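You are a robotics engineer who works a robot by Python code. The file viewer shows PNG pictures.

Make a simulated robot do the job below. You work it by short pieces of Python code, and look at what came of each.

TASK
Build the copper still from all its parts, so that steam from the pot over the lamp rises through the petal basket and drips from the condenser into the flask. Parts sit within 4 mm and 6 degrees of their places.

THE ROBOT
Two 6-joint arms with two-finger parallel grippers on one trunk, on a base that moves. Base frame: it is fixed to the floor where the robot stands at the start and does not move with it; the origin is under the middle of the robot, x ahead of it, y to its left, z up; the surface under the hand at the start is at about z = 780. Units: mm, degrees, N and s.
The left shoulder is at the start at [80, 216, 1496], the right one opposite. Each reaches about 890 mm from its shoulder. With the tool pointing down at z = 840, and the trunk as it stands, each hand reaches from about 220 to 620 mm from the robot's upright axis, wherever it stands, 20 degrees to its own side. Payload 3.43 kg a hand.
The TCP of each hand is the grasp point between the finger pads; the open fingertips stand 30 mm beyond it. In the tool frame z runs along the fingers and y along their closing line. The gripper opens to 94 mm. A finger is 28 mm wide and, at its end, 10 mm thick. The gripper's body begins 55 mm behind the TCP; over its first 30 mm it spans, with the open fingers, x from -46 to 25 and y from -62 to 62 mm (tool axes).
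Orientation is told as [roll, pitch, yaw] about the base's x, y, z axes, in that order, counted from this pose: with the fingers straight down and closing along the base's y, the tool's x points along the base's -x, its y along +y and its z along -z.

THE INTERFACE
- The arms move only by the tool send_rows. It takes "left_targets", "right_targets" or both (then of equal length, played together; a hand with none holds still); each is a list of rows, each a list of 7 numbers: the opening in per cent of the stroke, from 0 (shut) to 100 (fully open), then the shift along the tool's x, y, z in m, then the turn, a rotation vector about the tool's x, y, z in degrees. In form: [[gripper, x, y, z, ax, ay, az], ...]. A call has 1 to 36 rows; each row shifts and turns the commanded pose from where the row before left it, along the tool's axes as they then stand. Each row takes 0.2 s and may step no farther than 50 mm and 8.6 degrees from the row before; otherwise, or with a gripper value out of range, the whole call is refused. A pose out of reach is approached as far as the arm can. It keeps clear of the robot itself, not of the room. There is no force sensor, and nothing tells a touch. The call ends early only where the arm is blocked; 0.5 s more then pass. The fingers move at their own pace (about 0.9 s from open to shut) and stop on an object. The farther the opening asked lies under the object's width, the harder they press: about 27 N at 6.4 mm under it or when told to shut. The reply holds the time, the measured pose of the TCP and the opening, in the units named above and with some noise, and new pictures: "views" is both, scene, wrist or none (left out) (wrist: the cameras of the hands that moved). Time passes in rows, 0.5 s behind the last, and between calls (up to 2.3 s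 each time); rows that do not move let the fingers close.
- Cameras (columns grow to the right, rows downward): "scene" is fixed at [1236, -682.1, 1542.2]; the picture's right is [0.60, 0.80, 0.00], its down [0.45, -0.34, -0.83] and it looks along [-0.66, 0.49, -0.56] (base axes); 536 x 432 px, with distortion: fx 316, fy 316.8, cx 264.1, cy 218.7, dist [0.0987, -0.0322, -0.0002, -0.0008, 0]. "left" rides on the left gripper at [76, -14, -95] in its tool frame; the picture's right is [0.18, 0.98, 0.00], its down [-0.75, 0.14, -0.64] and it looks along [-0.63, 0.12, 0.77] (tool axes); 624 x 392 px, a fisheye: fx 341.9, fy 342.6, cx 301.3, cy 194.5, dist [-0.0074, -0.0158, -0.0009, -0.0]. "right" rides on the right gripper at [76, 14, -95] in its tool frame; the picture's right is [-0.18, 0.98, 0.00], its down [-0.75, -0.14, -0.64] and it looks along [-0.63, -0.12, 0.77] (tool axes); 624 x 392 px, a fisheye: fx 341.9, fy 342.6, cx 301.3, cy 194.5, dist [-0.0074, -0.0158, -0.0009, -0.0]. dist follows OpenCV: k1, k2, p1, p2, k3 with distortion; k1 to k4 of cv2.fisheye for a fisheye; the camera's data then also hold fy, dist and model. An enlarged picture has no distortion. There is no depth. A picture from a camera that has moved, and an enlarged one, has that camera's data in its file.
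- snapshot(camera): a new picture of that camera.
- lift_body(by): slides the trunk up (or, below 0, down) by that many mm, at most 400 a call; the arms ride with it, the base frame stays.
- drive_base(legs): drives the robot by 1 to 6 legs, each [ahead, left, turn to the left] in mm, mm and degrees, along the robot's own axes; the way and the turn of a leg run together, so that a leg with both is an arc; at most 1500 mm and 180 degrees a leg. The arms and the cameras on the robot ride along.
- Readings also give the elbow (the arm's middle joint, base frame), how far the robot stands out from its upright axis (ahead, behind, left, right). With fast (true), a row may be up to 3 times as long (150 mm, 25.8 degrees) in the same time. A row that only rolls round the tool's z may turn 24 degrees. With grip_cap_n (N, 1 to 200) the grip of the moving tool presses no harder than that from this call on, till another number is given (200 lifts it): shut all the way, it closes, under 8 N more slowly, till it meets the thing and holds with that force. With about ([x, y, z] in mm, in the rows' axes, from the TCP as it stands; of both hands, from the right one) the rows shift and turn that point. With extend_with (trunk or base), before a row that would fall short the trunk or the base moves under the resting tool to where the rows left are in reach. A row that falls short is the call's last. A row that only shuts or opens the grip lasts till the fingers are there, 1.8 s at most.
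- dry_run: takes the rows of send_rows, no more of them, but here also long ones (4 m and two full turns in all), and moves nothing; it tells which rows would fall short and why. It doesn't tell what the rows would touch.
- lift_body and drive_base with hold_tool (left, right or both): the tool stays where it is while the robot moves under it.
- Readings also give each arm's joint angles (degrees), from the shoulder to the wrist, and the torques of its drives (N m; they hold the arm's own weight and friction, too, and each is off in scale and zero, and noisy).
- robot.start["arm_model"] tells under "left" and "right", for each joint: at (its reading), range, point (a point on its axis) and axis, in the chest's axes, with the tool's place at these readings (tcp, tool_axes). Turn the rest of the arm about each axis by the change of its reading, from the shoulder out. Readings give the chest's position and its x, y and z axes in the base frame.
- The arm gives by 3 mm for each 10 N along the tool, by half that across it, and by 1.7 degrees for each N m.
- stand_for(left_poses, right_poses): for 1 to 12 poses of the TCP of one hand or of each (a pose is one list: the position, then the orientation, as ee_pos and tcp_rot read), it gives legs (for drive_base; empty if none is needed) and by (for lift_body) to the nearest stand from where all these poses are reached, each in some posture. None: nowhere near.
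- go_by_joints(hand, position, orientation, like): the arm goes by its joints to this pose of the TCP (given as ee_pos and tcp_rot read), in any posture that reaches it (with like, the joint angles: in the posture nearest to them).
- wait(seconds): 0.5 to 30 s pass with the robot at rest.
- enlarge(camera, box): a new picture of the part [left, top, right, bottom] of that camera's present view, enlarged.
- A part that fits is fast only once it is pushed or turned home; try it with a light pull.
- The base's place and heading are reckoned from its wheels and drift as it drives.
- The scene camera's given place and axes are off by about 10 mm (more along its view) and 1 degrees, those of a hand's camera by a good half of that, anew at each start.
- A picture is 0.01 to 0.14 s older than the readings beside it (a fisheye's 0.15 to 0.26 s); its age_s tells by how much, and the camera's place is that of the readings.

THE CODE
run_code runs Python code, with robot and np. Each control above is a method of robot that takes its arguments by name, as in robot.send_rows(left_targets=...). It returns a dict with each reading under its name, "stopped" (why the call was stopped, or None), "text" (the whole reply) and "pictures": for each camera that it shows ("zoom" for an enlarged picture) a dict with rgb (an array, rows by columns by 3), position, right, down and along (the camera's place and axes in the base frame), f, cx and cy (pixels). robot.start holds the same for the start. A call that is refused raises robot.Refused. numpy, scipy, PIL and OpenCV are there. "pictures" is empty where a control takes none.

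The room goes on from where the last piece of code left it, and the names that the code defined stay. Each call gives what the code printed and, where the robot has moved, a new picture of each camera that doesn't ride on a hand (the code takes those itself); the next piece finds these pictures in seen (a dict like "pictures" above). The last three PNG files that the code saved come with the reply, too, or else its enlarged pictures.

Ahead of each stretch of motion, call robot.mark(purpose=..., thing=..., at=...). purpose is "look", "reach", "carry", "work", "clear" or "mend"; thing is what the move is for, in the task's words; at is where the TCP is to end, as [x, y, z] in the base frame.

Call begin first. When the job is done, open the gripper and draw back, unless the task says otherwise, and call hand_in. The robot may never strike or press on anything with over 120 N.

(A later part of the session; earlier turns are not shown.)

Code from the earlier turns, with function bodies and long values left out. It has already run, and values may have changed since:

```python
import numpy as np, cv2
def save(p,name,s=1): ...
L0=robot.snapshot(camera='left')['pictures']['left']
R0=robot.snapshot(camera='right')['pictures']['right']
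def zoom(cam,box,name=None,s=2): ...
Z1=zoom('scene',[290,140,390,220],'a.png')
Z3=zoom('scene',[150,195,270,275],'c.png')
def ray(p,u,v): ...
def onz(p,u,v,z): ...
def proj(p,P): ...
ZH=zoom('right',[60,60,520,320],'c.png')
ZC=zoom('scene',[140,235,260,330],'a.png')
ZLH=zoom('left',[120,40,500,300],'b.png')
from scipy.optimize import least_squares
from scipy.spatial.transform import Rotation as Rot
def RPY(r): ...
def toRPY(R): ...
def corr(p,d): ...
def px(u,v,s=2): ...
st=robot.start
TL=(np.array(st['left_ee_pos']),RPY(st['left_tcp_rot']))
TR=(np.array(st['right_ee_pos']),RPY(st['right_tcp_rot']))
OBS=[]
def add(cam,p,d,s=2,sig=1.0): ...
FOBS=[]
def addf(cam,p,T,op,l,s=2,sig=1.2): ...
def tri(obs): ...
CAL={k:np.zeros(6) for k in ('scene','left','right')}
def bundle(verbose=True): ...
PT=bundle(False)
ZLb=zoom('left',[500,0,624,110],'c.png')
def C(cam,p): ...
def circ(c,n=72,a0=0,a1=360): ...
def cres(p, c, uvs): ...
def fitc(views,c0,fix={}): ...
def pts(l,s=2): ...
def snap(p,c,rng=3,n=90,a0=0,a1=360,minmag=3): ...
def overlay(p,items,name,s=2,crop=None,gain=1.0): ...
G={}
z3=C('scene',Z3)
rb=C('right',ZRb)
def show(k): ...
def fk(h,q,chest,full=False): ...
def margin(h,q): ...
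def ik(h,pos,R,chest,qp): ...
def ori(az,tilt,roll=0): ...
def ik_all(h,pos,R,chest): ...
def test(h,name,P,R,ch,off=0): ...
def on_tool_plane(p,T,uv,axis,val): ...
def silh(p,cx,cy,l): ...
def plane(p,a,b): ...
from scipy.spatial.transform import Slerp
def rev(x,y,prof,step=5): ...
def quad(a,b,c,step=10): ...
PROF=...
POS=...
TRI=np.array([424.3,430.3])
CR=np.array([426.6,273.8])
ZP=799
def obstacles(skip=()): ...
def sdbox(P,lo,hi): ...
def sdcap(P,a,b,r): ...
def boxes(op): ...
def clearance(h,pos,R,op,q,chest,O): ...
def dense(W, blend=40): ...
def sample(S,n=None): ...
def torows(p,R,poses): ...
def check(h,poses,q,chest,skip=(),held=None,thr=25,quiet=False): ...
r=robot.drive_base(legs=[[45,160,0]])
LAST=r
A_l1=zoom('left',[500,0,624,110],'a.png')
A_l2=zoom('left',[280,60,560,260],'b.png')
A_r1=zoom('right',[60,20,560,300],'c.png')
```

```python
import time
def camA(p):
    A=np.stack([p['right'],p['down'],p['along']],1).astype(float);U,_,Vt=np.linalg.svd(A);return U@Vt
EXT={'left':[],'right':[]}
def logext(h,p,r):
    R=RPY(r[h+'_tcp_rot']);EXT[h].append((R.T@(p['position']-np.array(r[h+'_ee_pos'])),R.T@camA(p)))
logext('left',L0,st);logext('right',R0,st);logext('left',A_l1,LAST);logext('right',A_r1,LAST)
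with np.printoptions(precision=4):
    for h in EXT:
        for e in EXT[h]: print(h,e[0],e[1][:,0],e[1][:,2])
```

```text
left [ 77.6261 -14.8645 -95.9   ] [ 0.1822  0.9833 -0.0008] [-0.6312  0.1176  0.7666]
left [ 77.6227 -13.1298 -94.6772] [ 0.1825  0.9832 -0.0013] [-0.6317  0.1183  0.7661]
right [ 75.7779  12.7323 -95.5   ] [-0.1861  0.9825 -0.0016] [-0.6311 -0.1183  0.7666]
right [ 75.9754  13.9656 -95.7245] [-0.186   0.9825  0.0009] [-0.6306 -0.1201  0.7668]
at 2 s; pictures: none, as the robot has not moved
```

```python
def nomext(h):
    s=-1 if h=='left' else 1; a=np.radians(10.6)*s; pz=np.radians(40)
    al=np.array([-np.sin(pz)*np.cos(a),-np.sin(pz)*np.sin(a),np.cos(pz)]); ri=np.array([-np.sin(a),np.cos(a),0]); dn=np.cross(al,ri)
    return np.array([76.2,14.1*s,-95.2]),np.stack([ri,dn,al],1)
def toolof(h,p):
    t,A=nomext(h);R=camA(p)@A.T;return np.array(p['position'])-R@t,R
def sid(cam,p): return (cam,)+tuple(np.round(p['position'],1))+tuple(np.round(p['along'],3))
FRAME0={sid('left',L0),sid('right',R0)}
SH={};F0=np.zeros(3)
def corrall(cam,p,cal,sh,f0):
    q=corr(p,cal[cam])
    if cam=='scene': return q
    k=sid(cam,p)
    if k in sh: q=corr(q,sh[k])
    if k in FRAME0:
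        Rz=Rot.from_euler('z',f0[2],degrees=True).as_matrix()
        q['position']=Rz@q['position']+[f0[0],f0[1],0]
        for n in('right','down','along'):q[n]=Rz@q[n]
    return q
def C(cam,p): return corrall(cam,p,CAL,SH,F0)
COBS=[];CIRC={}
def addc(cam,p,name,uv,sig=.7,c0=None):
    COBS.append((cam,p,name,np.array(uv,float),sig))
    if c0 is not None and name not in CIRC: CIRC[name]=np.array(c0,float)
COAX=[];SAMEZ=[]
FP=np.array([13.6,30,1.,780,799])
from scipy.sparse import lil_matrix
def bundle(verbose=True):
    global F0,FP,PT
    names=sorted({o[2] for o in OBS if sum(x[2]==o[2] for x in OBS)>1}); cn=sorted({o[2] for o in COBS})
    shots=sorted({sid(o[0],o[1]) for o in OBS+COBS+FOBS if o[0]!='scene'})
    P0=[tri([(C(o[0],o[1]),o[3]) for o in OBS if o[2]==n]) for n in names]
    x0=np.concatenate([CAL['scene'],CAL['left'],CAL['right'],FP,F0,np.ravel([SH.get(k,np.zeros(6)) for k in shots]),np.ravel(P0),np.ravel([CIRC[n] for n in cn])])
    i1=26+6*len(shots);i2=i1+3*len(names)
    grp={}
    for o in OBS:
        if o[2] in names: grp.setdefault(id(o[1]),[]).append(o)
    def unpack(x):
        return dict(scene=x[:6],left=x[6:12],right=x[12:18]),x[18:23],x[23:26],dict(zip(shots,x[26:i1].reshape(-1,6))),dict(zip(names,x[i1:i2].reshape(-1,3))),dict(zip(cn,x[i2:].reshape(-1,4)))
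    def res(x,det=False):
        c,(w,tz,dy,zt,zp),f0,sh,P,CC=unpack(x);r=[];lab=[];cache={}
        def cp(cam,p):
            if id(p) not in cache: cache[id(p)]=corrall(cam,p,c,sh,f0)
            return cache[id(p)]
        for g in grp.values():
            e=(proj(cp(g[0][0],g[0][1]),np.array([P[o[2]] for o in g]))-np.array([o[3] for o in g]))/np.array([o[4] for o in g])[:,None]
            r.append(e.ravel());lab+=[((o[0],o[2]),ee) for o,ee in zip(g,e)]
        for cam,p,T,op,sx,sy,o,uv,sg in FOBS:
            v=np.array([sx*w,sy*(op/2+dy+o),tz])
            if cam=='scene':
                X=T[0]+T[1]@v
                if T is TL or T is TR: X=Rot.from_euler('z',f0[2],degrees=True).apply(X)+[f0[0],f0[1],0]
                e=(proj(cp(cam,p),X)[0]-uv)/(sg*1.3)
            else:
                T2=toolof(cam,p);e=(proj(corr(p,c[cam]),T2[0]+T2[1]@v)[0]-uv)/sg
            r.append(e);lab.append(((cam,'f',sx,sy),e))
        for cam,p,n,uv,sg in COBS:
            e=cres(cp(cam,p),CC[n],uv)/sg*min(1,np.sqrt(10/len(uv)));r.append(e);lab.append(((cam,n),e))
        if det: return lab
        r+=[x[:3]/1.0,x[3:6]/np.array([8,8,14])]
        for k in (6,12): r+=[x[k:k+3]/.6,x[k+3:k+6]/5]
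        r.append(f0/[3,3,.3]);r.append((x[26:i1].reshape(-1,6)/[.07,.07,.07,.5,.5,.5]).ravel())
        l=[(w-13.6)/1,(tz-30)/.7,(dy-.5)/.7,(zt-780)/4]
        for n in names:
            if n[0]=='c' and len(n)==2: l.append((P[n][2]-zt-1)/.3)
            if n[:2]=='tc': l.append((P[n][2]-zt)/.5)
            if n in('p1','p2','p3','p4'): l.append((P[n][2]-zp)/.3)
        for a,b in COAX:
            if a in CC and b in CC: l+=list((CC[a][:2]-CC[b][:2])/.15)
        for a,b in SAMEZ:
            if a in CC and b in CC: l.append((CC[a][2]-CC[b][2])/.1)
        r.append(np.array(l));return np.concatenate(r)
    s=least_squares(res,x0,loss='soft_l1',f_scale=1.5,max_nfev=25)
    c,FP,F0,sh,PT,CC=unpack(s.x);CAL.update(c);SH.update(sh);CIRC.update(CC)
    sd=np.sqrt(np.diag(np.linalg.pinv(s.jac.T@s.jac)))
    with np.printoptions(precision=2):
        print(CAL,'FP',FP,'F0',F0)
        if verbose:
            print('sd',sd[:26]);print([(l,np.abs(e).max().round(1)) for l,e in res(s.x,True) if np.abs(e).max()>2]);print('shots',np.array(list(sh.values())))
    if verbose:
        print({n:PT[n] for n in names if not(n[0]=='c' and len(n)==2)})
        for i,n in enumerate(cn): print(n,CC[n],sd[i2+4*i:i2+4*i+4])
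add('left',A_l1,dict(p3=(313,660),fl=(644,880)))
add('left',A_l2,dict(wick=(556,625),tc=(762,712),sA=(254,289),sB=(306,294),lA=(554,325),lB=(606,331)))
add('left',ZLH,dict(sA=(1018,464),sB=(1059,467)))
add('right',A_r1,dict(cA=(107,413),cB=(178,379),cC=(298,360),cD=(343,410),cE=(322,518),cF=(273,565),cG=(465,733),cK=(117,707)),sig=.7)
add('scene',ZC,dict(cK=(352,599)))
addc('scene',Z3,'pot_o',pts([(752,333),(823,290),(895,328),(823,372)]),c0=G['pot_o'][0]);addc('right',ZH,'pot_o',pts([(1085,358),(1152,420),(1085,508),(985,417)]))
addc('right',A_r1,'pot_o',pts([(413,520),(488,450),(568,530),(497,602)]))
addc('scene',Z1,'lr',pts([(510,540),(584,508),(660,550),(584,582)]),c0=G['lr'][0]);addc('left',ZLb,'lr',pts([(431,665),(480,722),(631,525),(560,473)]));addc('left',A_l1,'lr',pts([(280,52),(347,180),(132,310),(195,431),(291,366)]))
addc('scene',Z1,'fr',pts([(268,655),(340,619),(412,660),(340,694)]),c0=G['fr'][0]);addc('left',ZLb,'fr',pts([(88,520),(145,618),(185,354),(256,430)]))
addc('scene',Z1,'tri_o',pts([(481,370),(613,317),(747,393),(520,331),(710,347)]),c0=G['tri_o'][0]);addc('left',ZLb,'tri_o',pts([(945,168),(1021,260),(610,779),(850,200),(900,575),(750,718)]));addc('left',A_l1,'tri_o',pts([(643,0),(600,110),(450,343),(285,436),(158,150)]))
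addc('scene',Z1,'tri_i',pts([(503,372),(613,331),(724,390),(613,420)]),c0=G['tri_i'][0]);addc('left',ZLb,'tri_i',pts([(885,251),(960,330),(562,680),(615,738),(700,382),(860,577)]));addc('left',A_l1,'tri_i',pts([(597,0),(310,368),(200,160),(213,0),(540,150)]))
addc('scene',Z1,'con_o',pts([(283,410),(370,375),(459,420)]),c0=G['con_o'][0]);addc('left',ZLb,'con_o',pts([(443,12),(524,150),(290,541),(305,105),(440,395)]))
addc('scene',Z1,'con_i',pts([(306,410),(370,389),(436,420),(370,444)]),c0=G['con_i'][0]);addc('left',ZLb,'con_i',pts([(420,98),(479,200),(300,488),(244,385)]))
COAX+=[('tri_o','tri_i'),('tri_o','lr'),('con_o','con_i'),('con_o','fr')];SAMEZ+=[('tri_o','tri_i'),('con_o','con_i'),('fr','lr')]
t0=time.time();bundle();print(time.time()-t0)
```

```text
{'scene': array([-0.13,  0.86,  0.02,  7.82, -0.86, -4.67]), 'left': array([-0.98, -0.  ,  0.19,  1.73, -3.66, -3.09]), 'right': array([-0.25,  0.54,  0.04,  3.5 ,  0.72,  6.46])} FP [ 13.67  29.95   1.13 780.16 799.97] F0 [0.21 2.18 0.11]
sd [0.15 0.16 0.07 3.43 2.88 1.62 0.13 0.17 0.15 0.51 0.6  0.92 0.23 0.15
 0.16 0.5  0.77 0.89 0.19 0.68 0.23 1.15 1.59 0.79 1.03 0.09]
[(('left', 'lr'), np.float64(2.5)), (('scene', 'tri_o'), np.float64(2.5)), (('left', 'tri_o'), np.float64(5.7)), (('scene', 'tri_i'), np.float64(3.0)), (('left', 'tri_i'), np.float64(3.1)), (('left', 'tri_i'), np.float64(3.3)), (('left', 'con_o'), np.float64(9.9)), (('scene', 'con_i'), np.float64(2.5))]
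shots [[-0.03 -0.   -0.01  0.07 -0.22  0.46]
 [ 0.02  0.    0.   -0.08  0.34 -0.57]
 [-0.02 -0.   -0.01  0.07  0.07 -0.19]
 [ 0.02  0.01  0.01  0.02 -0.13  0.19]]
{'bd': array([ 766.7,  277.2, 1043.9]), 'fl': array([540.5, 664.8, 859.9]), 'knob': array([ 349.6, -418.5,  863.8]), 'p1': array([354.1, 205.5, 800. ]), 'p2': array([502.8, 207.5, 800. ]), 'p3': array([497.2, 514.8, 800. ]), 'post': array([484.8, 275.7, 914.8]), 'sA': array([711.1, 403.7, 810. ]), 'sB': array([707.7, 421.1, 814.9]), 'tc': array([866.8, 715.1, 780. ]), 'wick': array([807.7, 556.4, 836.9])}
con_i [427.1 275.  915.4  25.9] [1.  1.1 1.2 0.2]
con_o [427.1 274.9 915.4  34.9] [1.  1.1 1.2 0.2]
fr [427.2 275.  803.3  29.7] [1.  1.1 1.4 0.2]
lr [424.8 430.3 803.3  32.6] [1.2 1.3 1.4 0.2]
pot_o [ 453.6 -168.8  880.5   28.9] [0.8 0.7 1.  0.2]
tri_i [424.9 430.2 885.6  45. ] [1.2 1.3 1.3 0.2]
tri_o [424.8 430.3 885.6  55.6] [1.2 1.3 1.3 0.2]
25.010863304138184
at 2 s; pictures: none, as the robot has not moved
```

```python
TRI=CIRC['tri_o'][:2].copy();CR=CIRC['con_o'][:2].copy();ZP=800
POS.update(lamp=[807.7,556,780],flask=[540.5,664.8,780],pot=[453.6,-168.8,780],bas=[349.6,-418.5,780])
CMD={h:[np.array(LAST[h+'_ee_pos'],float),RPY(LAST[h+'_tcp_rot']),94.] for h in('left','right')}
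def chest(): return np.array(LAST['chest position'],float)
def qnow(h): return np.array(LAST[h+'_joint angles'],float)
def plan(h,W,blend=30,n=None):
    c=CMD[h];return sample(dense([(c[0],c[1],c[2],0)]+W,blend),n)
def rowsof(h,poses): return torows(CMD[h][0],CMD[h][1],poses)
def report(r,hs=('left','right')):
    print('t',r['t'],'stopped',r['stopped'])
    for h in hs:
        p=np.array(r[h+'_ee_pos']);R=RPY(r[h+'_tcp_rot'])
        print(h,p,'err',p-CMD[h][0],'rot err',np.degrees(Rot.from_matrix(R@CMD[h][1].T).as_rotvec()),'open',r[h+'_opening'],'q',np.round(r[h+'_joint angles']),'tq',r[h+'_joint torques'])
    print('chest',r['chest position'])
def go(L=None,R=None,**kw):
    global LAST
    n=max(len(L or []),len(R or []));k=int(np.ceil(n/36));m=int(np.ceil(n/k))
    P={h:(x+[x[-1]]*(n-len(x))) for h,x in(('left',L),('right',R)) if x}
    for i in range(0,n,m):
        a={h+'_targets':rowsof(h,x[i:i+m]) for h,x in P.items()}
        r=robot.send_rows(**a,**kw);LAST=r
        for h,x in P.items(): e=x[i:i+m][-1];CMD[h]=[e[0].copy(),e[1].copy(),float(e[2])]
        if r['stopped']: print(r['text']);break
    report(r,tuple(P));return r
def dry(L=None,R=None):
    a={h+'_targets':rowsof(h,x[:36]) for h,x in(('left',L),('right',R)) if x};print(robot.dry_run(**a)['text'])
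def trunk(by,**kw):
    global LAST
    z0=chest()[2];r=robot.lift_body(by=by,**kw);LAST=r
    for h in CMD:
        if kw.get('hold_tool') not in (h,'both'): CMD[h][0]=CMD[h][0]+[0,0,by]
    report(r);return r
def udir(az): return np.array([np.cos(np.radians(az)),np.sin(np.radians(az)),0])
def corner_grasp(xy,zc,back,az,tilt):
    # rear-lowest fingertip corner at height zc, 'back' mm behind the part's axis
    R=ori(az,tilt);return np.array([xy[0],xy[1],zc])-back*udir(az)-R@np.array([13.7,0,30]),R
pL,RL=corner_grasp(POS['lamp'],817,6,14.5,24);pR,RR=corner_grasp(POS['pot'],866,6,-19.5,30)
print(pL,pR)
DZ=205
Lp=plan('left',[(pL+[-8,-2,55+DZ],RL,52,30)]);Rp=plan('right',[(pR+[0,0,55+DZ],RR,82,30)])
n=max(len(Lp),len(Rp));Lp=plan('left',[(pL+[-8,-2,55+DZ],RL,52,30)],n=n);Rp=plan('right',[(pR+[0,0,55+DZ],RR,82,30)],n=n)
ql=check('left',Lp,qnow('left'),chest(),thr=80);qr=check('right',Rp,qnow('right'),chest(),thr=80)
check('left',[(pL+[-8,-2,55],RL,52),(pL,RL,52)],ql,chest()-[0,0,DZ],thr=80);check('right',[(pR+[0,0,55],RR,82)],qr,chest()-[0,0,DZ],thr=80)
dry(Lp,Rp)
```

```text
[802.2 554.6 850. ] [ 445.  -165.8  898.8]
left 10 rows; joint margin 1 (0, array([  -4.,   38.,    0.,   77.,   -0., -114.,    5.])) max step 5 end q [ 15.  47.   0.  54.   0. -77.  -0.] 
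    {}
right 10 rows; joint margin 3 (9, array([  19.,   -7.,    0.,  144.,   -0., -106.,    0.])) max step 4 end q [  19.   -7.    0.  144.   -0. -106.    0.] 
    {}
left 2 rows; joint margin 37 (1, array([ 15.,  49.,   0.,  39.,   0., -64.,  -0.])) max step 15 end q [ 15.  49.   0.  39.   0. -64.  -0.] 
    {'lamp': (7.7, 'tip+', 1), 'tray': (47.6, 'tip+', 1), 'table': (37.0, 'tip+', 1)}
right 1 rows; joint margin 3 (0, array([  19.,   -7.,    0.,  144.,   -0., -106.,    0.])) max step 0 end q [  19.   -7.    0.  144.   -0. -106.    0.] 
    {'pot': (43.0, 'tip+', 0)}
every row is in reach
at 2 s; pictures: scene
```

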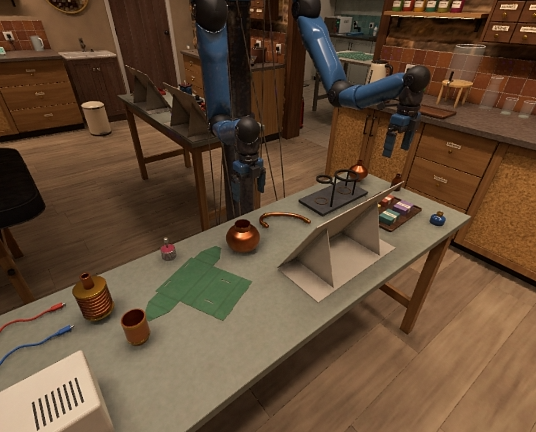

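```python
DZ=185
Lp=plan('left',[(pL+[-8,-2,55+DZ],RL,52,30)],n=10);Rp=plan('right',[(pR+[0,0,55+DZ],RR,82,30)],n=10)
robot.mark(purpose='reach',thing='lamp',at=[802,555,850])
r=go(Lp,Rp)
B_l1=zoom('left',[380,0,624,220]);B_l1b=zoom('left',[150,0,450,240]);logext('left',B_l1,r)
r=trunk(-DZ)
B_l2=zoom('left',[170,30,450,270],'a.png');logext('left',B_l2,r)
B_r2=zoom('right',[150,10,470,290],'b.png');logext('right',B_r2,r)
B_s=zoom('scene',[405,165,475,235],'c.png')
```

```text
t 4.6 stopped None
left [ 792.3  550.8 1090.6] err [-1.9 -1.8  0.6] rot err [ 0.2 -0.3 -0.2] open 57.1 q [ 15.  46.   0.  52.   0. -74.  -0.] tq [-0.57, 21.3, -1.41, 5.8, -0.05, 0.76, -0.22]
right [ 445.3 -169.2 1137.4] err [ 0.3 -3.4 -1.4] rot err [ 0.   0.3 -0. ] open 82.0 q [  19.   -9.    0.  141.   -0. -102.    0.] tq [-0.67, 5.41, -0.54, 6.55, 0.1, 0.44, -0.04]
chest [43.6, 159.5, 1494.6]
t 7.5 stopped None
left [793.8 551.  907.4] err [-0.4 -1.6  2.4] rot err [ 0.2 -0.3 -0.2] open 52.2 q [ 15.  46.   0.  51.   0. -73.  -0.] tq [-0.4, 21.01, -0.07, 5.89, 0.15, 0.79, -0.18]
right [ 443.4 -167.7  954.8] err [-1.6 -1.9  1. ] rot err [-0.1  0.3 -0.2] open 82.0 q [  19.  -10.    0.  141.   -0. -102.    0.] tq [-0.08, 5.67, -0.56, 6.8, 0.2, 0.49, -0.05]
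chest [44.2, 160.1, 1312.6]
at 8 s; pictures: scene, a.png, b.png, c.png
```

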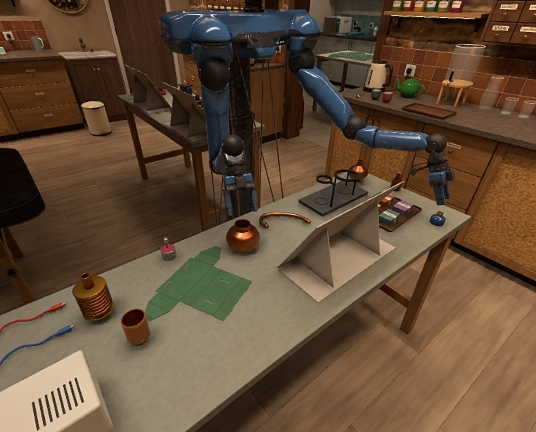

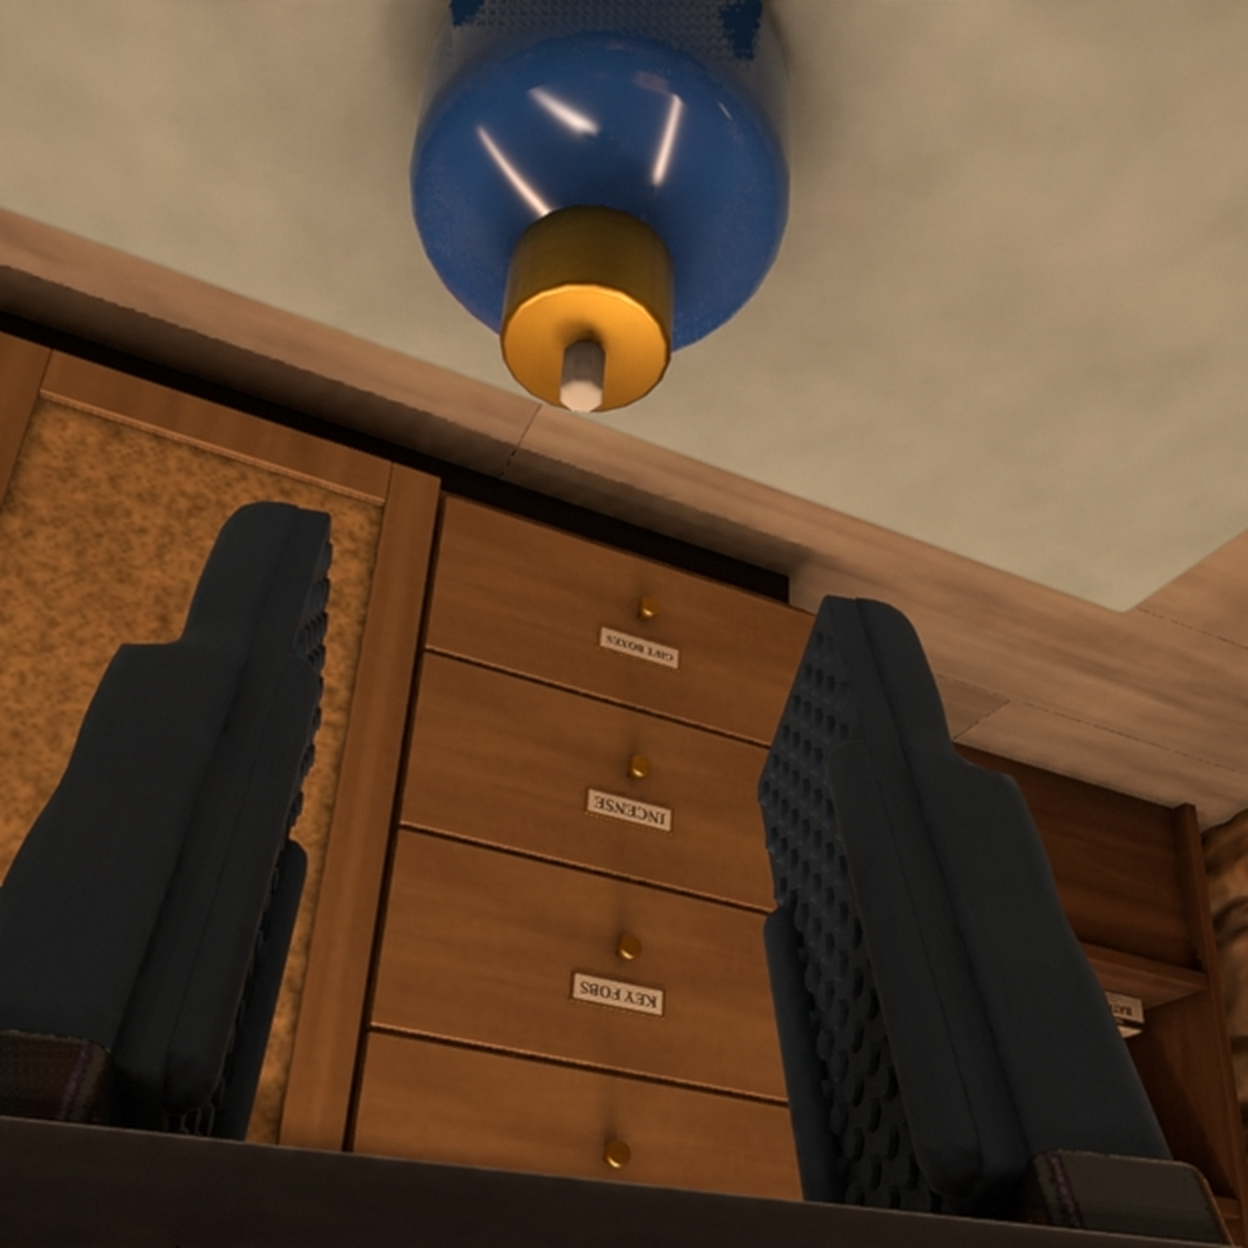

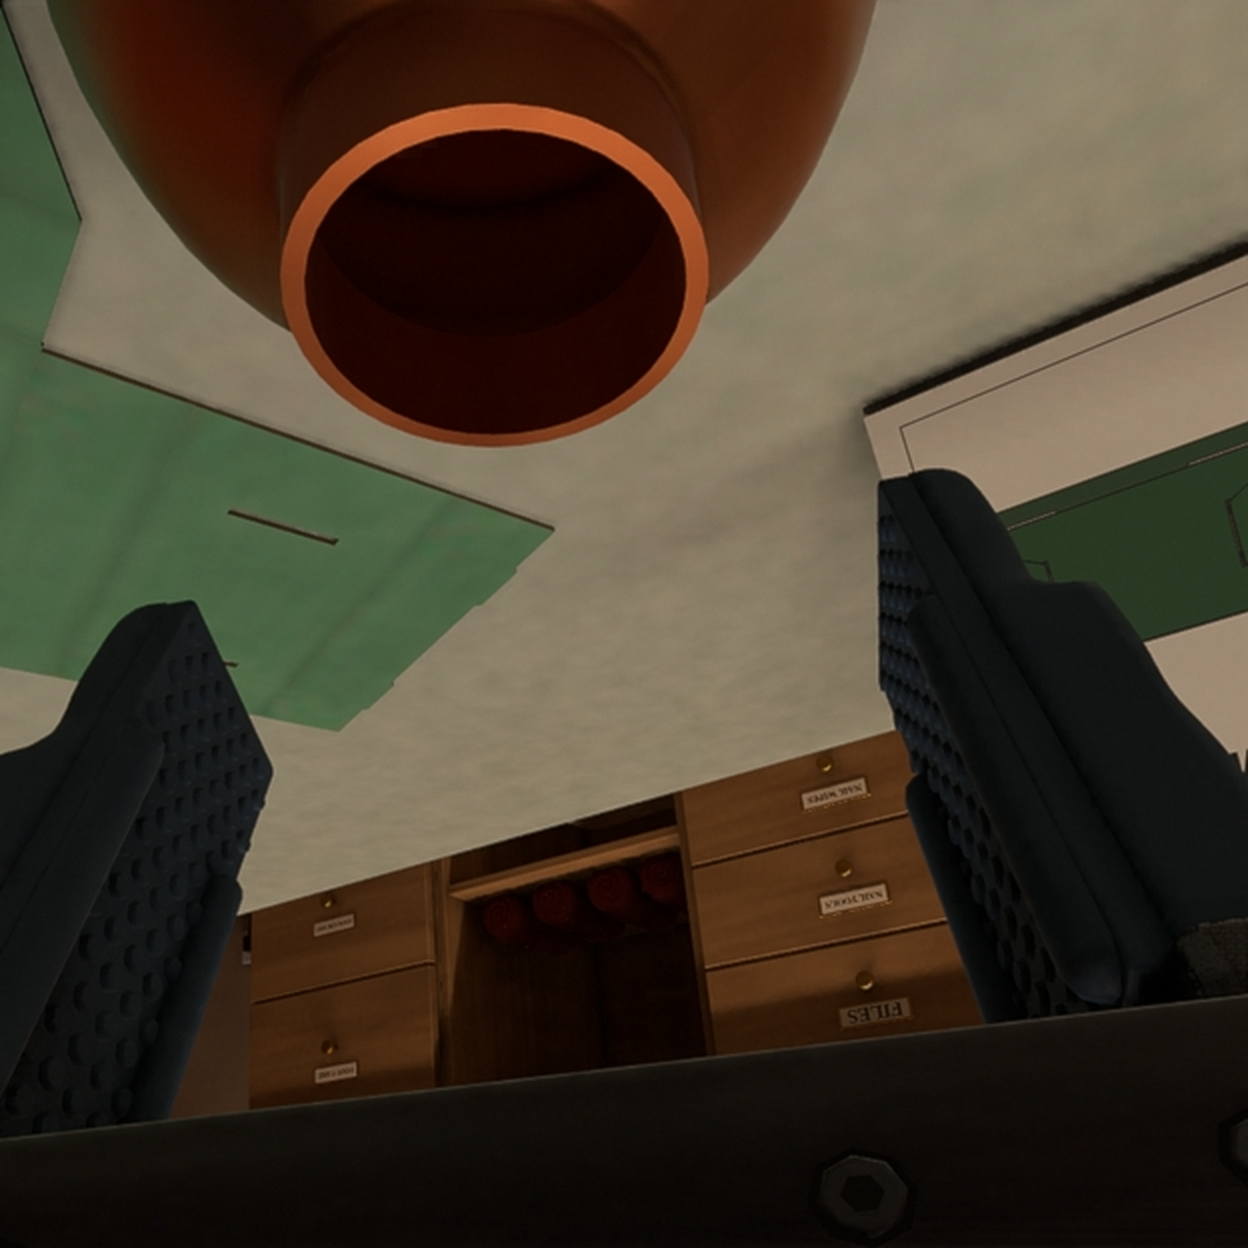

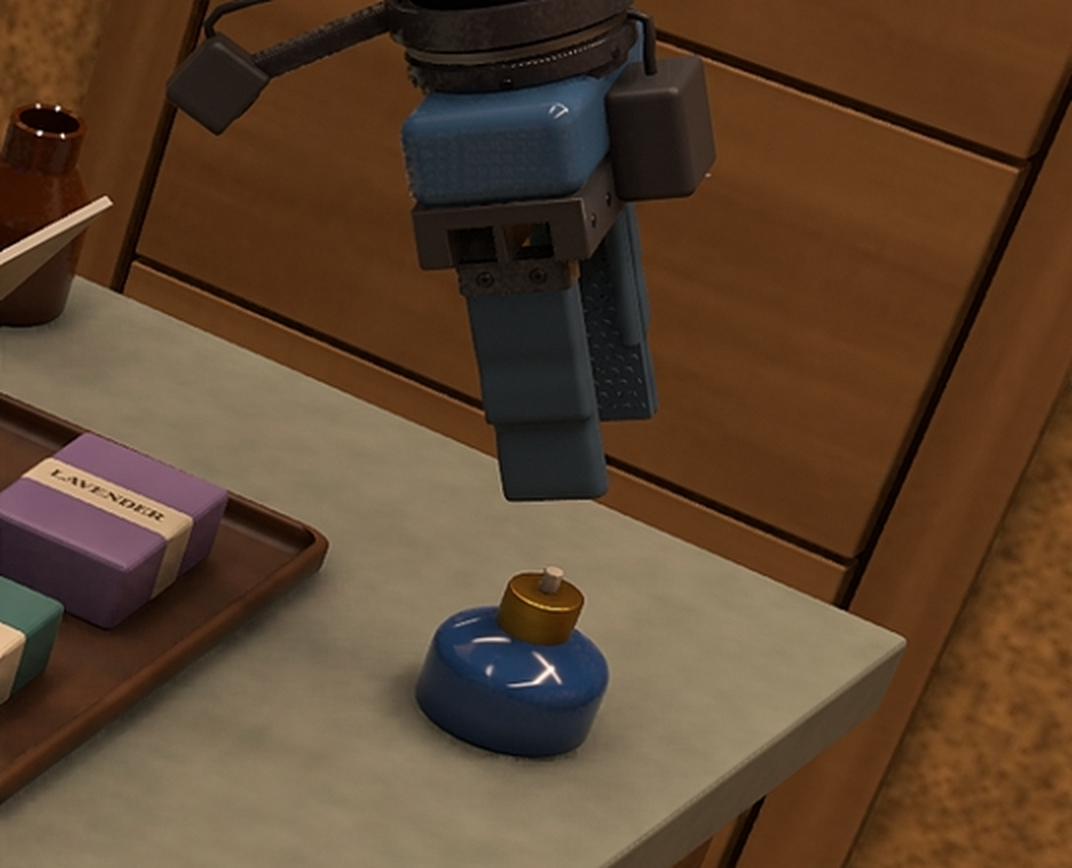

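```python
add('left',B_l2,dict(wick=(581,396),tc=(1125,612)),sig=1.2)
add('scene',B_s,dict(wick=(554,571),tc=(906,641),fl=(47,118)),sig=1.3)
add('right',B_r2,dict(cE=(81,218),cF=(44,347),cG=(555,528),cH=(340,731)),sig=1.0)
addf('left',B_l2,None,52.2,[(1,-1,0,329,514),(1,1,0,823,598),(-1,1,0,759,795)],sig=1.8)
addf('right',B_r2,None,82,[(1,-1,0,193,600),(-1,-1,0,272,770),(1,1,0,879,483),(-1,1,0,880,688)],sig=1.6)
def autoc(cam,p,name,l,c0,sig=.7,rng=2,fix=None,a0=0,a1=360):
    pp=C(cam,p);c,_=fitc([(pp,pts(l))],c0,fix if fix is not None else {2:c0[2]})
    e=snap(pp,c,rng,48,a0,a1);c,m=fitc([(pp,e)],c,fix if fix is not None else {2:c0[2]})
    e=e[np.abs(cres(pp,c,e))<1.0];print(name,c,len(e),round(m,2));addc(cam,p,name,e,sig,c);return c
autoc('right',B_r2,'pot_o',[(281,280),(495,103),(708,268),(495,446)],CIRC['pot_o'])
autoc('right',B_r2,'pot_i',[(305,283),(495,129),(686,272),(495,433)],CIRC['pot_o'])
autoc('left',B_l2,'lampc',[(501,340),(588,285),(671,345),(610,409)],[807.7,556,829,12.5],sig=1)
autoc('scene',B_s,'lampc',[(507,588),(545,573),(585,596),(545,611)],[807.7,556,829,12.5],sig=1,rng=1.5)
COAX.append(('pot_o','pot_i'));SAMEZ.append(('pot_o','pot_i'))
bundle()
print('collar base',fitc([(C('left',B_l2),pts([(520,237),(590,206),(655,228)]))],[*CIRC['lampc'][:2],815,12.5],{0:CIRC['lampc'][0],1:CIRC['lampc'][1],3:CIRC['lampc'][3]}))
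for h,p in(('left',B_l2),('right',B_r2)): T=toolof(h,p);print(h,T[0],T[0]-CMD[h][0],np.degrees(Rot.from_matrix(T[1]@CMD[h][1].T).as_rotvec()))
```

```text
pot_o [ 451.1 -172.5  880.5   28.8] 48 0.11
pot_i [ 451.2 -172.6  880.5   25.8] 48 0.16
lampc [810.2 553.  829.   11.1] 38 0.21
lampc [808.2 556.5 829.   11.5] 39 0.25
{'scene': array([-0.2 ,  0.9 ,  0.07,  5.96, -1.94, -5.38]), 'left': array([-1.04, -0.24,  0.17,  2.52, -4.  , -3.5 ]), 'right': array([-0.32,  0.41, -0.01,  3.9 ,  0.38,  6.58])} FP [ 13.8   30.06   1.11 779.92 799.42] F0 [-0.12  1.69  0.04]
sd [0.14 0.12 0.06 2.8  2.72 1.51 0.12 0.13 0.13 0.41 0.55 0.83 0.16 0.13
 0.12 0.38 0.62 0.78 0.15 0.62 0.19 0.88 1.53 0.74 0.99 0.08]
[(('right', 'f', -1, 1), np.float64(2.2)), (('left', 'lr'), np.float64(2.4)), (('scene', 'tri_o'), np.float64(2.2)), (('left', 'tri_o'), np.float64(5.7)), (('left', 'tri_o'), np.float64(2.4)), (('scene', 'tri_i'), np.float64(3.5)), (('left', 'tri_i'), np.float64(3.1)), (('left', 'tri_i'), np.float64(2.9)), (('left', 'con_o'), np.float64(9.7)), (('scene', 'con_i'), np.float64(2.8))]
shots [[-0.03  0.02  0.01  0.04 -0.19  0.31]
 [ 0.   -0.08 -0.   -0.87  0.4  -0.54]
 [ 0.    0.04  0.    0.52  0.05 -0.07]
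 [-0.01  0.02 -0.    0.15 -0.   -0.14]
 [-0.04  0.02  0.01  2.9   0.05  0.04]
 [ 0.07 -0.02  0.02 -0.72 -0.39  0.14]]
{'bd': array([ 767. ,  275.7, 1043.8]), 'fl': array([542.2, 662.2, 859.9]), 'knob': array([ 348.7, -419.5,  863.5]), 'p1': array([353.9, 204.5, 799.4]), 'p2': array([502.7, 206.1, 799.4]), 'p3': array([498.3, 513. , 799.4]), 'post': array([484.8, 274.7, 914.2]), 'sA': array([711.8, 401.6, 809.6]), 'sB': array([708.5, 419. , 814.5]), 'tc': array([868.8, 711.4, 779.8]), 'wick': array([808.9, 553.4, 837.3])}
con_i [427.1 274.1 914.8  25.9] [1.  0.9 1.1 0.2]
con_o [427.1 274.  914.8  34.9] [1.  0.9 1.1 0.2]
fr [427.1 274.  802.3  29.8] [1.  0.9 1.3 0.2]
lampc [809.3 553.4 829.3  11.2] [0.8 0.6 0.9 0.1]
lr [425.5 429.2 802.3  32.6] [1.  1.1 1.3 0.2]
pot_i [ 453.  -170.2  880.4   25.8] [0.7 0.7 0.8 0.1]
pot_o [ 453.  -170.2  880.4   28.9] [0.7 0.7 0.8 0.1]
tri_i [425.5 429.1 884.9  45. ] [0.9 1.1 1.2 0.2]
tri_o [425.5 429.1 884.9  55.6] [0.9 1.1 1.2 0.2]
collar base (array([809.3, 553.4, 814.8,  11.2]), 0.9788734439013862)
left [793.7 549.1 907.9] [-0.5 -3.5  3. ] [ 0.1 -0.2 -0.2]
right [ 444.9 -168.8  955.2] [-0.1 -3.1  1.4] [ 0.   0.4 -0.2]
at 8 s; pictures: none, as the robot has not moved
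```

```python
def truetool(h,p):
    k=sid(h,p);return toolof(h,corr(p,SH[k]) if k in SH else p)
def rebase(h,p):
    T=truetool(h,p);print('rebase',h,T[0]-CMD[h][0]);CMD[h][0]=T[0];CMD[h][1]=T[1]
rebase('left',B_l2);rebase('right',B_r2)
TRI=CIRC['tri_o'][:2].copy();CR=CIRC['con_o'][:2].copy();ZP=799.5
POS.update(lamp=[809.3,553.4,780],flask=[542.2,662.2,780],pot=[453,-170.2,780])
PROF['lamp']=[(27,0),(27,24),(22,31),(11.2,35),(11.2,49),(3,49),(3,57)]
pL,RL=corner_grasp(POS['lamp'],816.5,6.5,14.5,24)
Lp=plan('left',[(pL+[0,0,22],RL,46,22),(pL,RL,44,10)],blend=20)
check('left',Lp,qnow('left'),chest())
robot.mark(purpose='reach',thing='lamp',at=pL.round().tolist())
r=go(Lp)
def grip(h,g,**kw):
    c=CMD[h];return go(**{('L' if h=='left' else 'R'):[(c[0],c[1],g)]},**kw)
C_l0=zoom('left',[190,60,430,280],'b.png');logext('left',C_l0,r)
pp=C('left',C_l0);overlay(pp,[CIRC['lampc']],'a.png');print(toolof('left',C_l0)[0],pL)
C_s=zoom('scene',[405,175,475,235],'c.png')
```

```text
rebase left [-0.8 -3.   3. ]
rebase right [ 1.4 -0.6  1.7]
left 5 rows; joint margin 27 (4, array([ 15.,  53.,   0.,  29.,   0., -57.,  -0.])) max step 8 end q [ 15.  53.   0.  29.   0. -57.  -0.] 
    {'lamp': (5.6, 'tip+', 4)}
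t 9.0 stopped None
left [803.5 552.4 848.4] err [ 0.2  0.5 -1.1] rot err [-0.3  0.1 -0.1] open 45.1 q [ 15.  52.   0.  30.   0. -58.  -0.] tq [-0.37, 21.58, -0.58, 5.84, 0.19, 0.71, -0.3]
chest [44.0, 160.8, 1310.1]
[802.  552.5 848.3] [803.3 551.9 849.5]
at 9 s; pictures: scene, b.png, a.png, c.png
```

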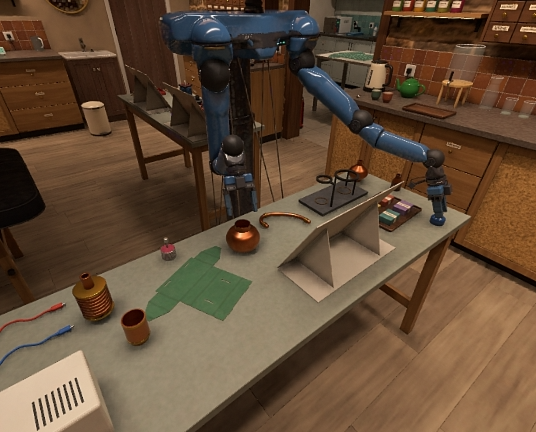

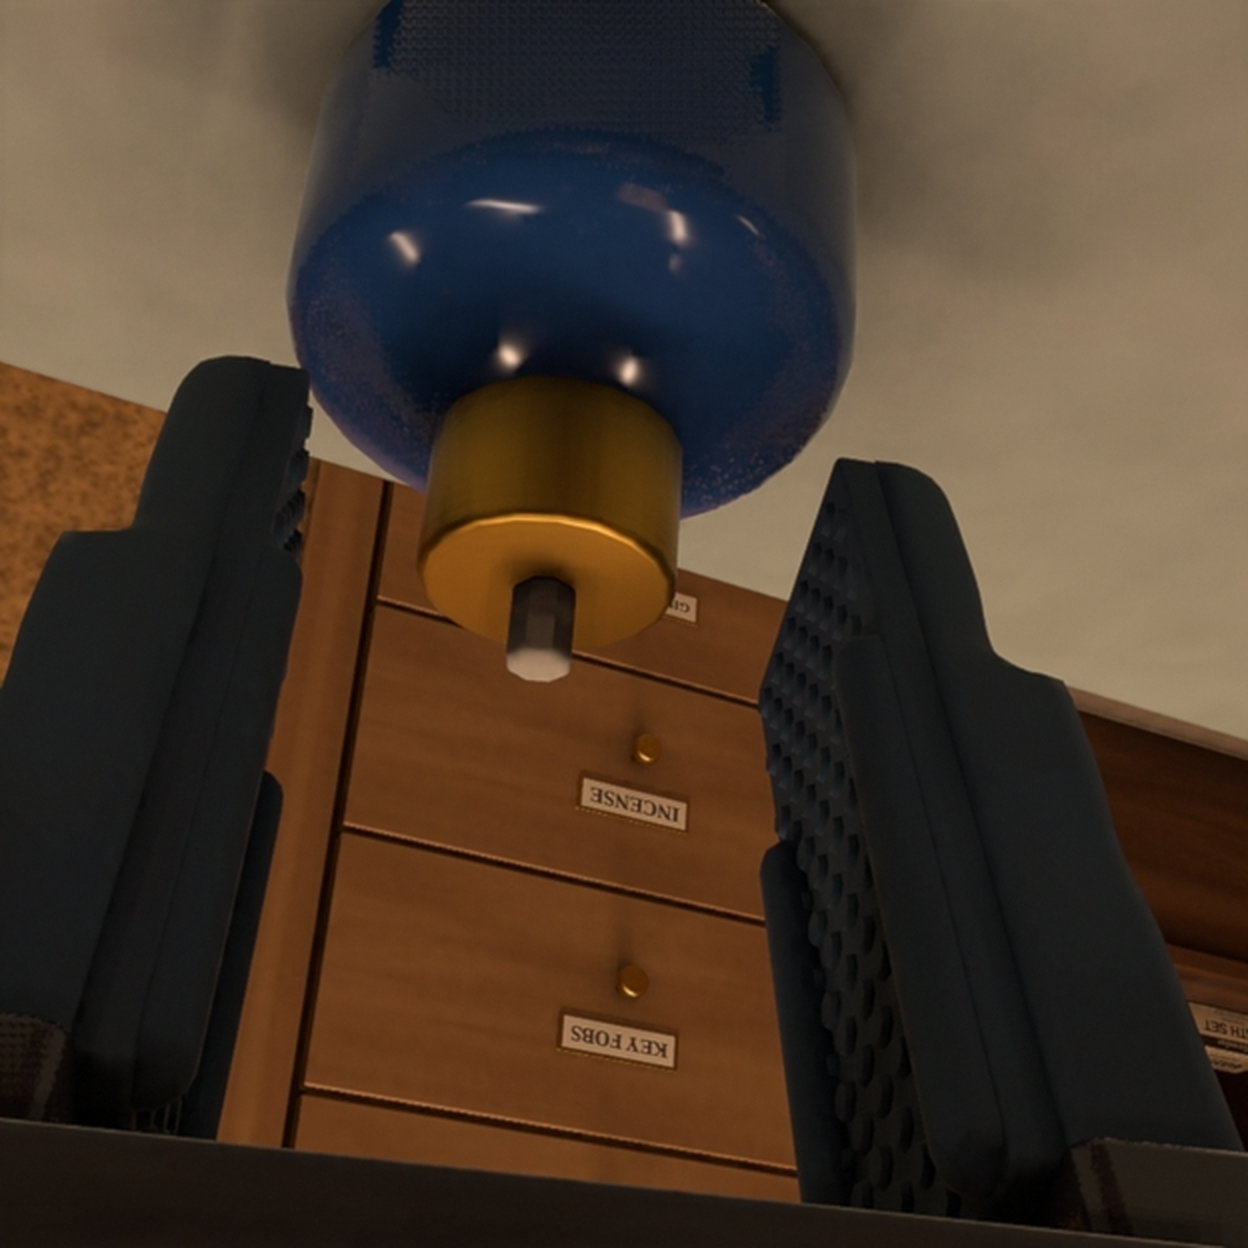

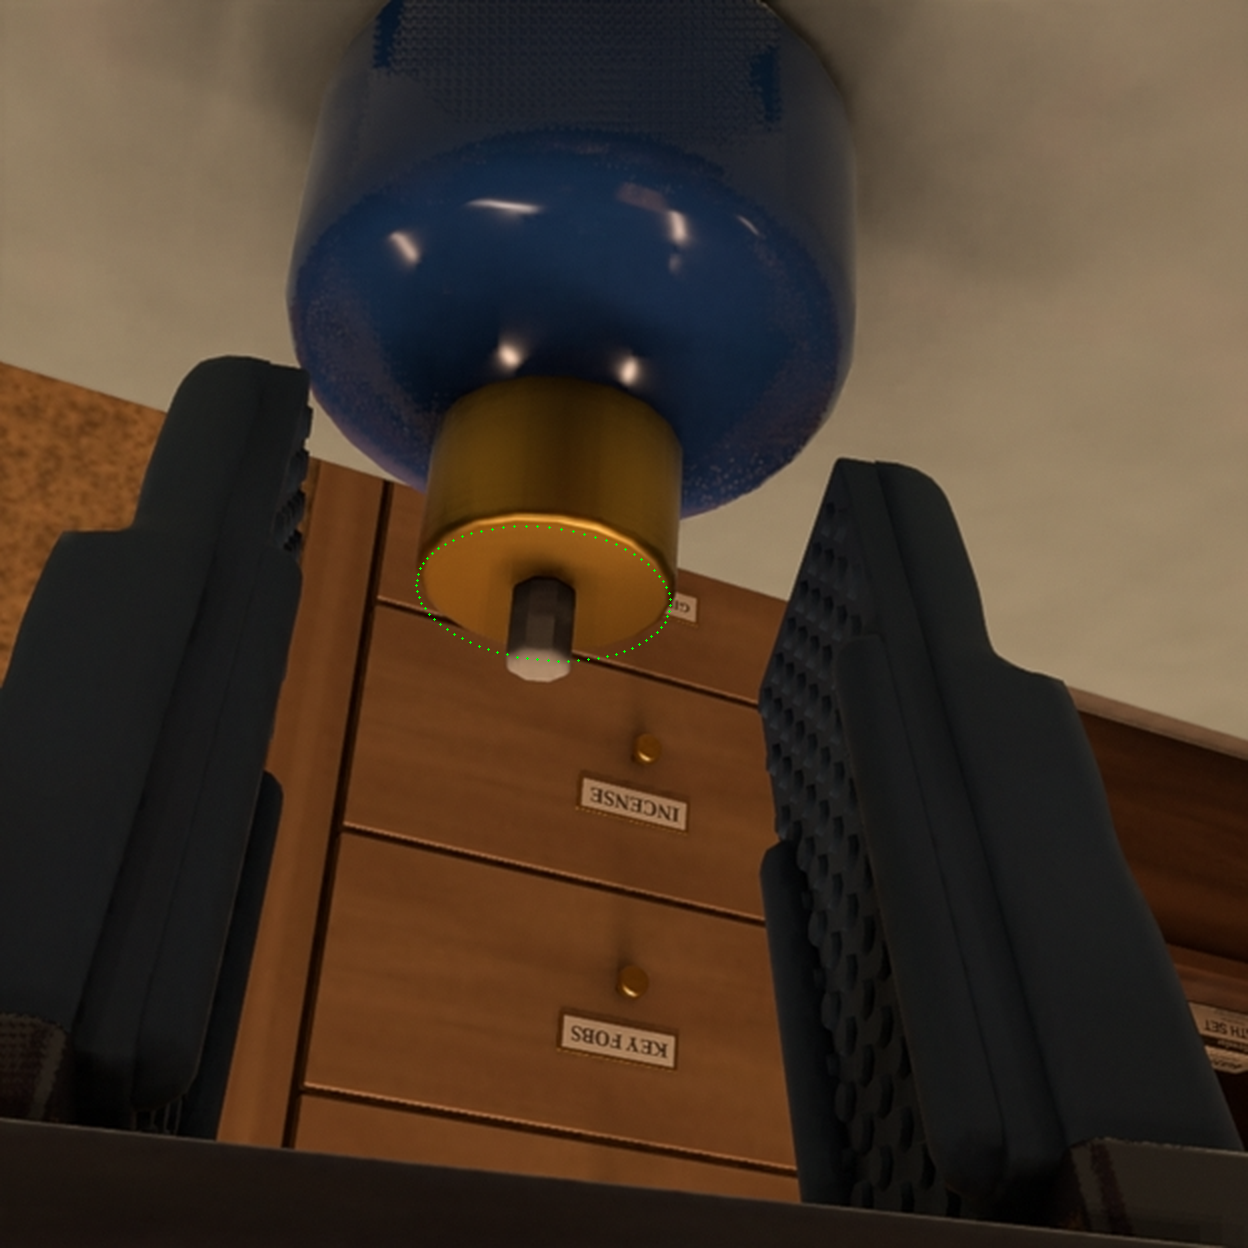

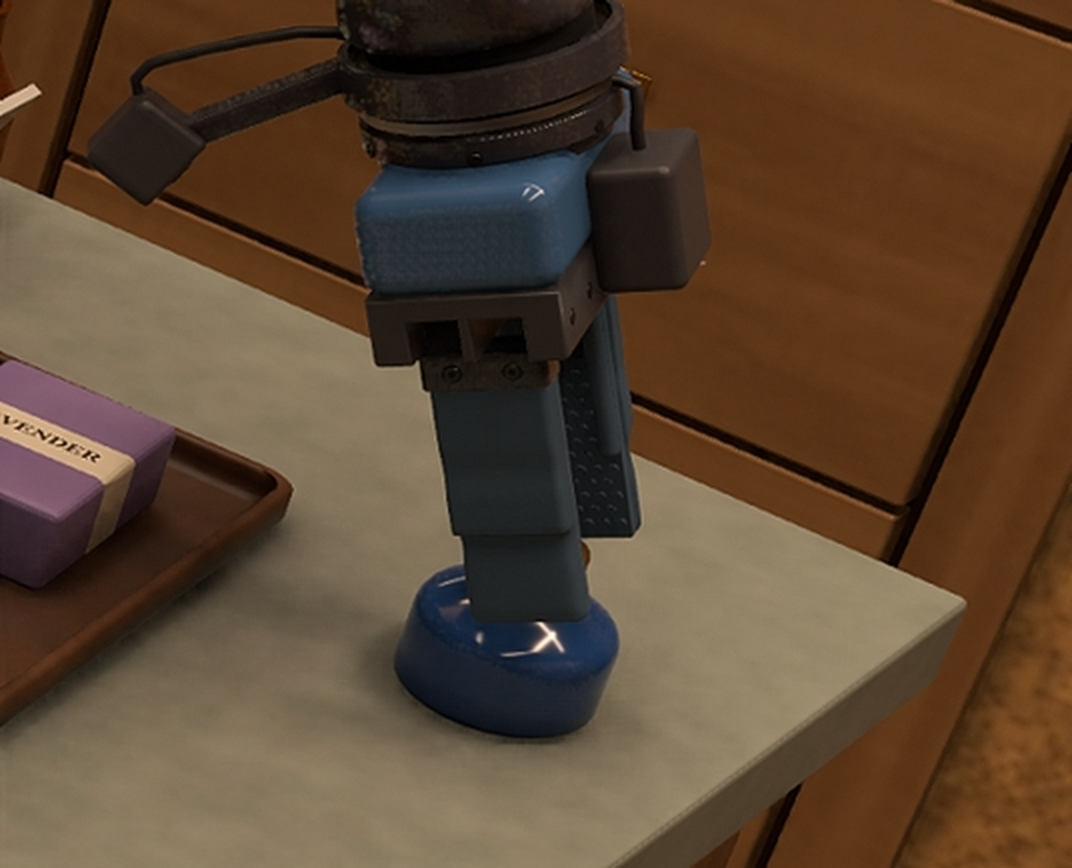

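```python
r=grip('left',0)
C_l1=zoom('left',[190,30,430,250],'a.png')
INH={}
def inhand(h,name,P=None):
    # remember the part's base point in the tool frame
    c=CMD[h];P=np.array(POS[name] if P is None else P,float);INH[name]=(c[1].T@(P-c[0]),c[1].T.copy());return INH[name]
def heldcloud(name):
    t,R=INH[name];return rev(0,0,PROF[name],4)@R.T+t
inhand('left','lamp')
robot.mark(purpose='carry',thing='lamp',at=[420,428,870])
r=trunk(90)
C_l2=zoom('left',[190,30,430,250],'b.png')
```

```text
t 10.3 stopped None
left [802.2 553.4 847.3] err [-1.1  1.5 -2.2] rot err [-0.3  0.3 -0.1] open 21.5 q [ 15.  52.   0.  29.   0. -58.  -0.] tq [-0.35, 23.27, -0.65, 5.69, 0.03, 0.8, -0.14]
chest [43.9, 160.9, 1310.1]
t 12.0 stopped None
left [803. 552. 938.] err [-0.3  0.1 -1.5] rot err [-0.1  0.2 -0. ] open 21.5 q [ 15.  52.   0.  30.   0. -58.  -0.] tq [-0.38, 23.19, -0.05, 5.98, 0.05, 0.74, -0.22]
right [ 444.9 -169.4 1042.8] err [-1.5 -3.1 -2.8] rot err [ 0.  -0.1  0. ] open 82.0 q [  19.  -10.    0.  141.   -0. -102.    0.] tq [-0.62, 6.39, -0.59, 7.02, 0.1, 0.35, -0.02]
chest [44.4, 160.3, 1400.3]
at 12 s; pictures: scene, a.png, b.png
```

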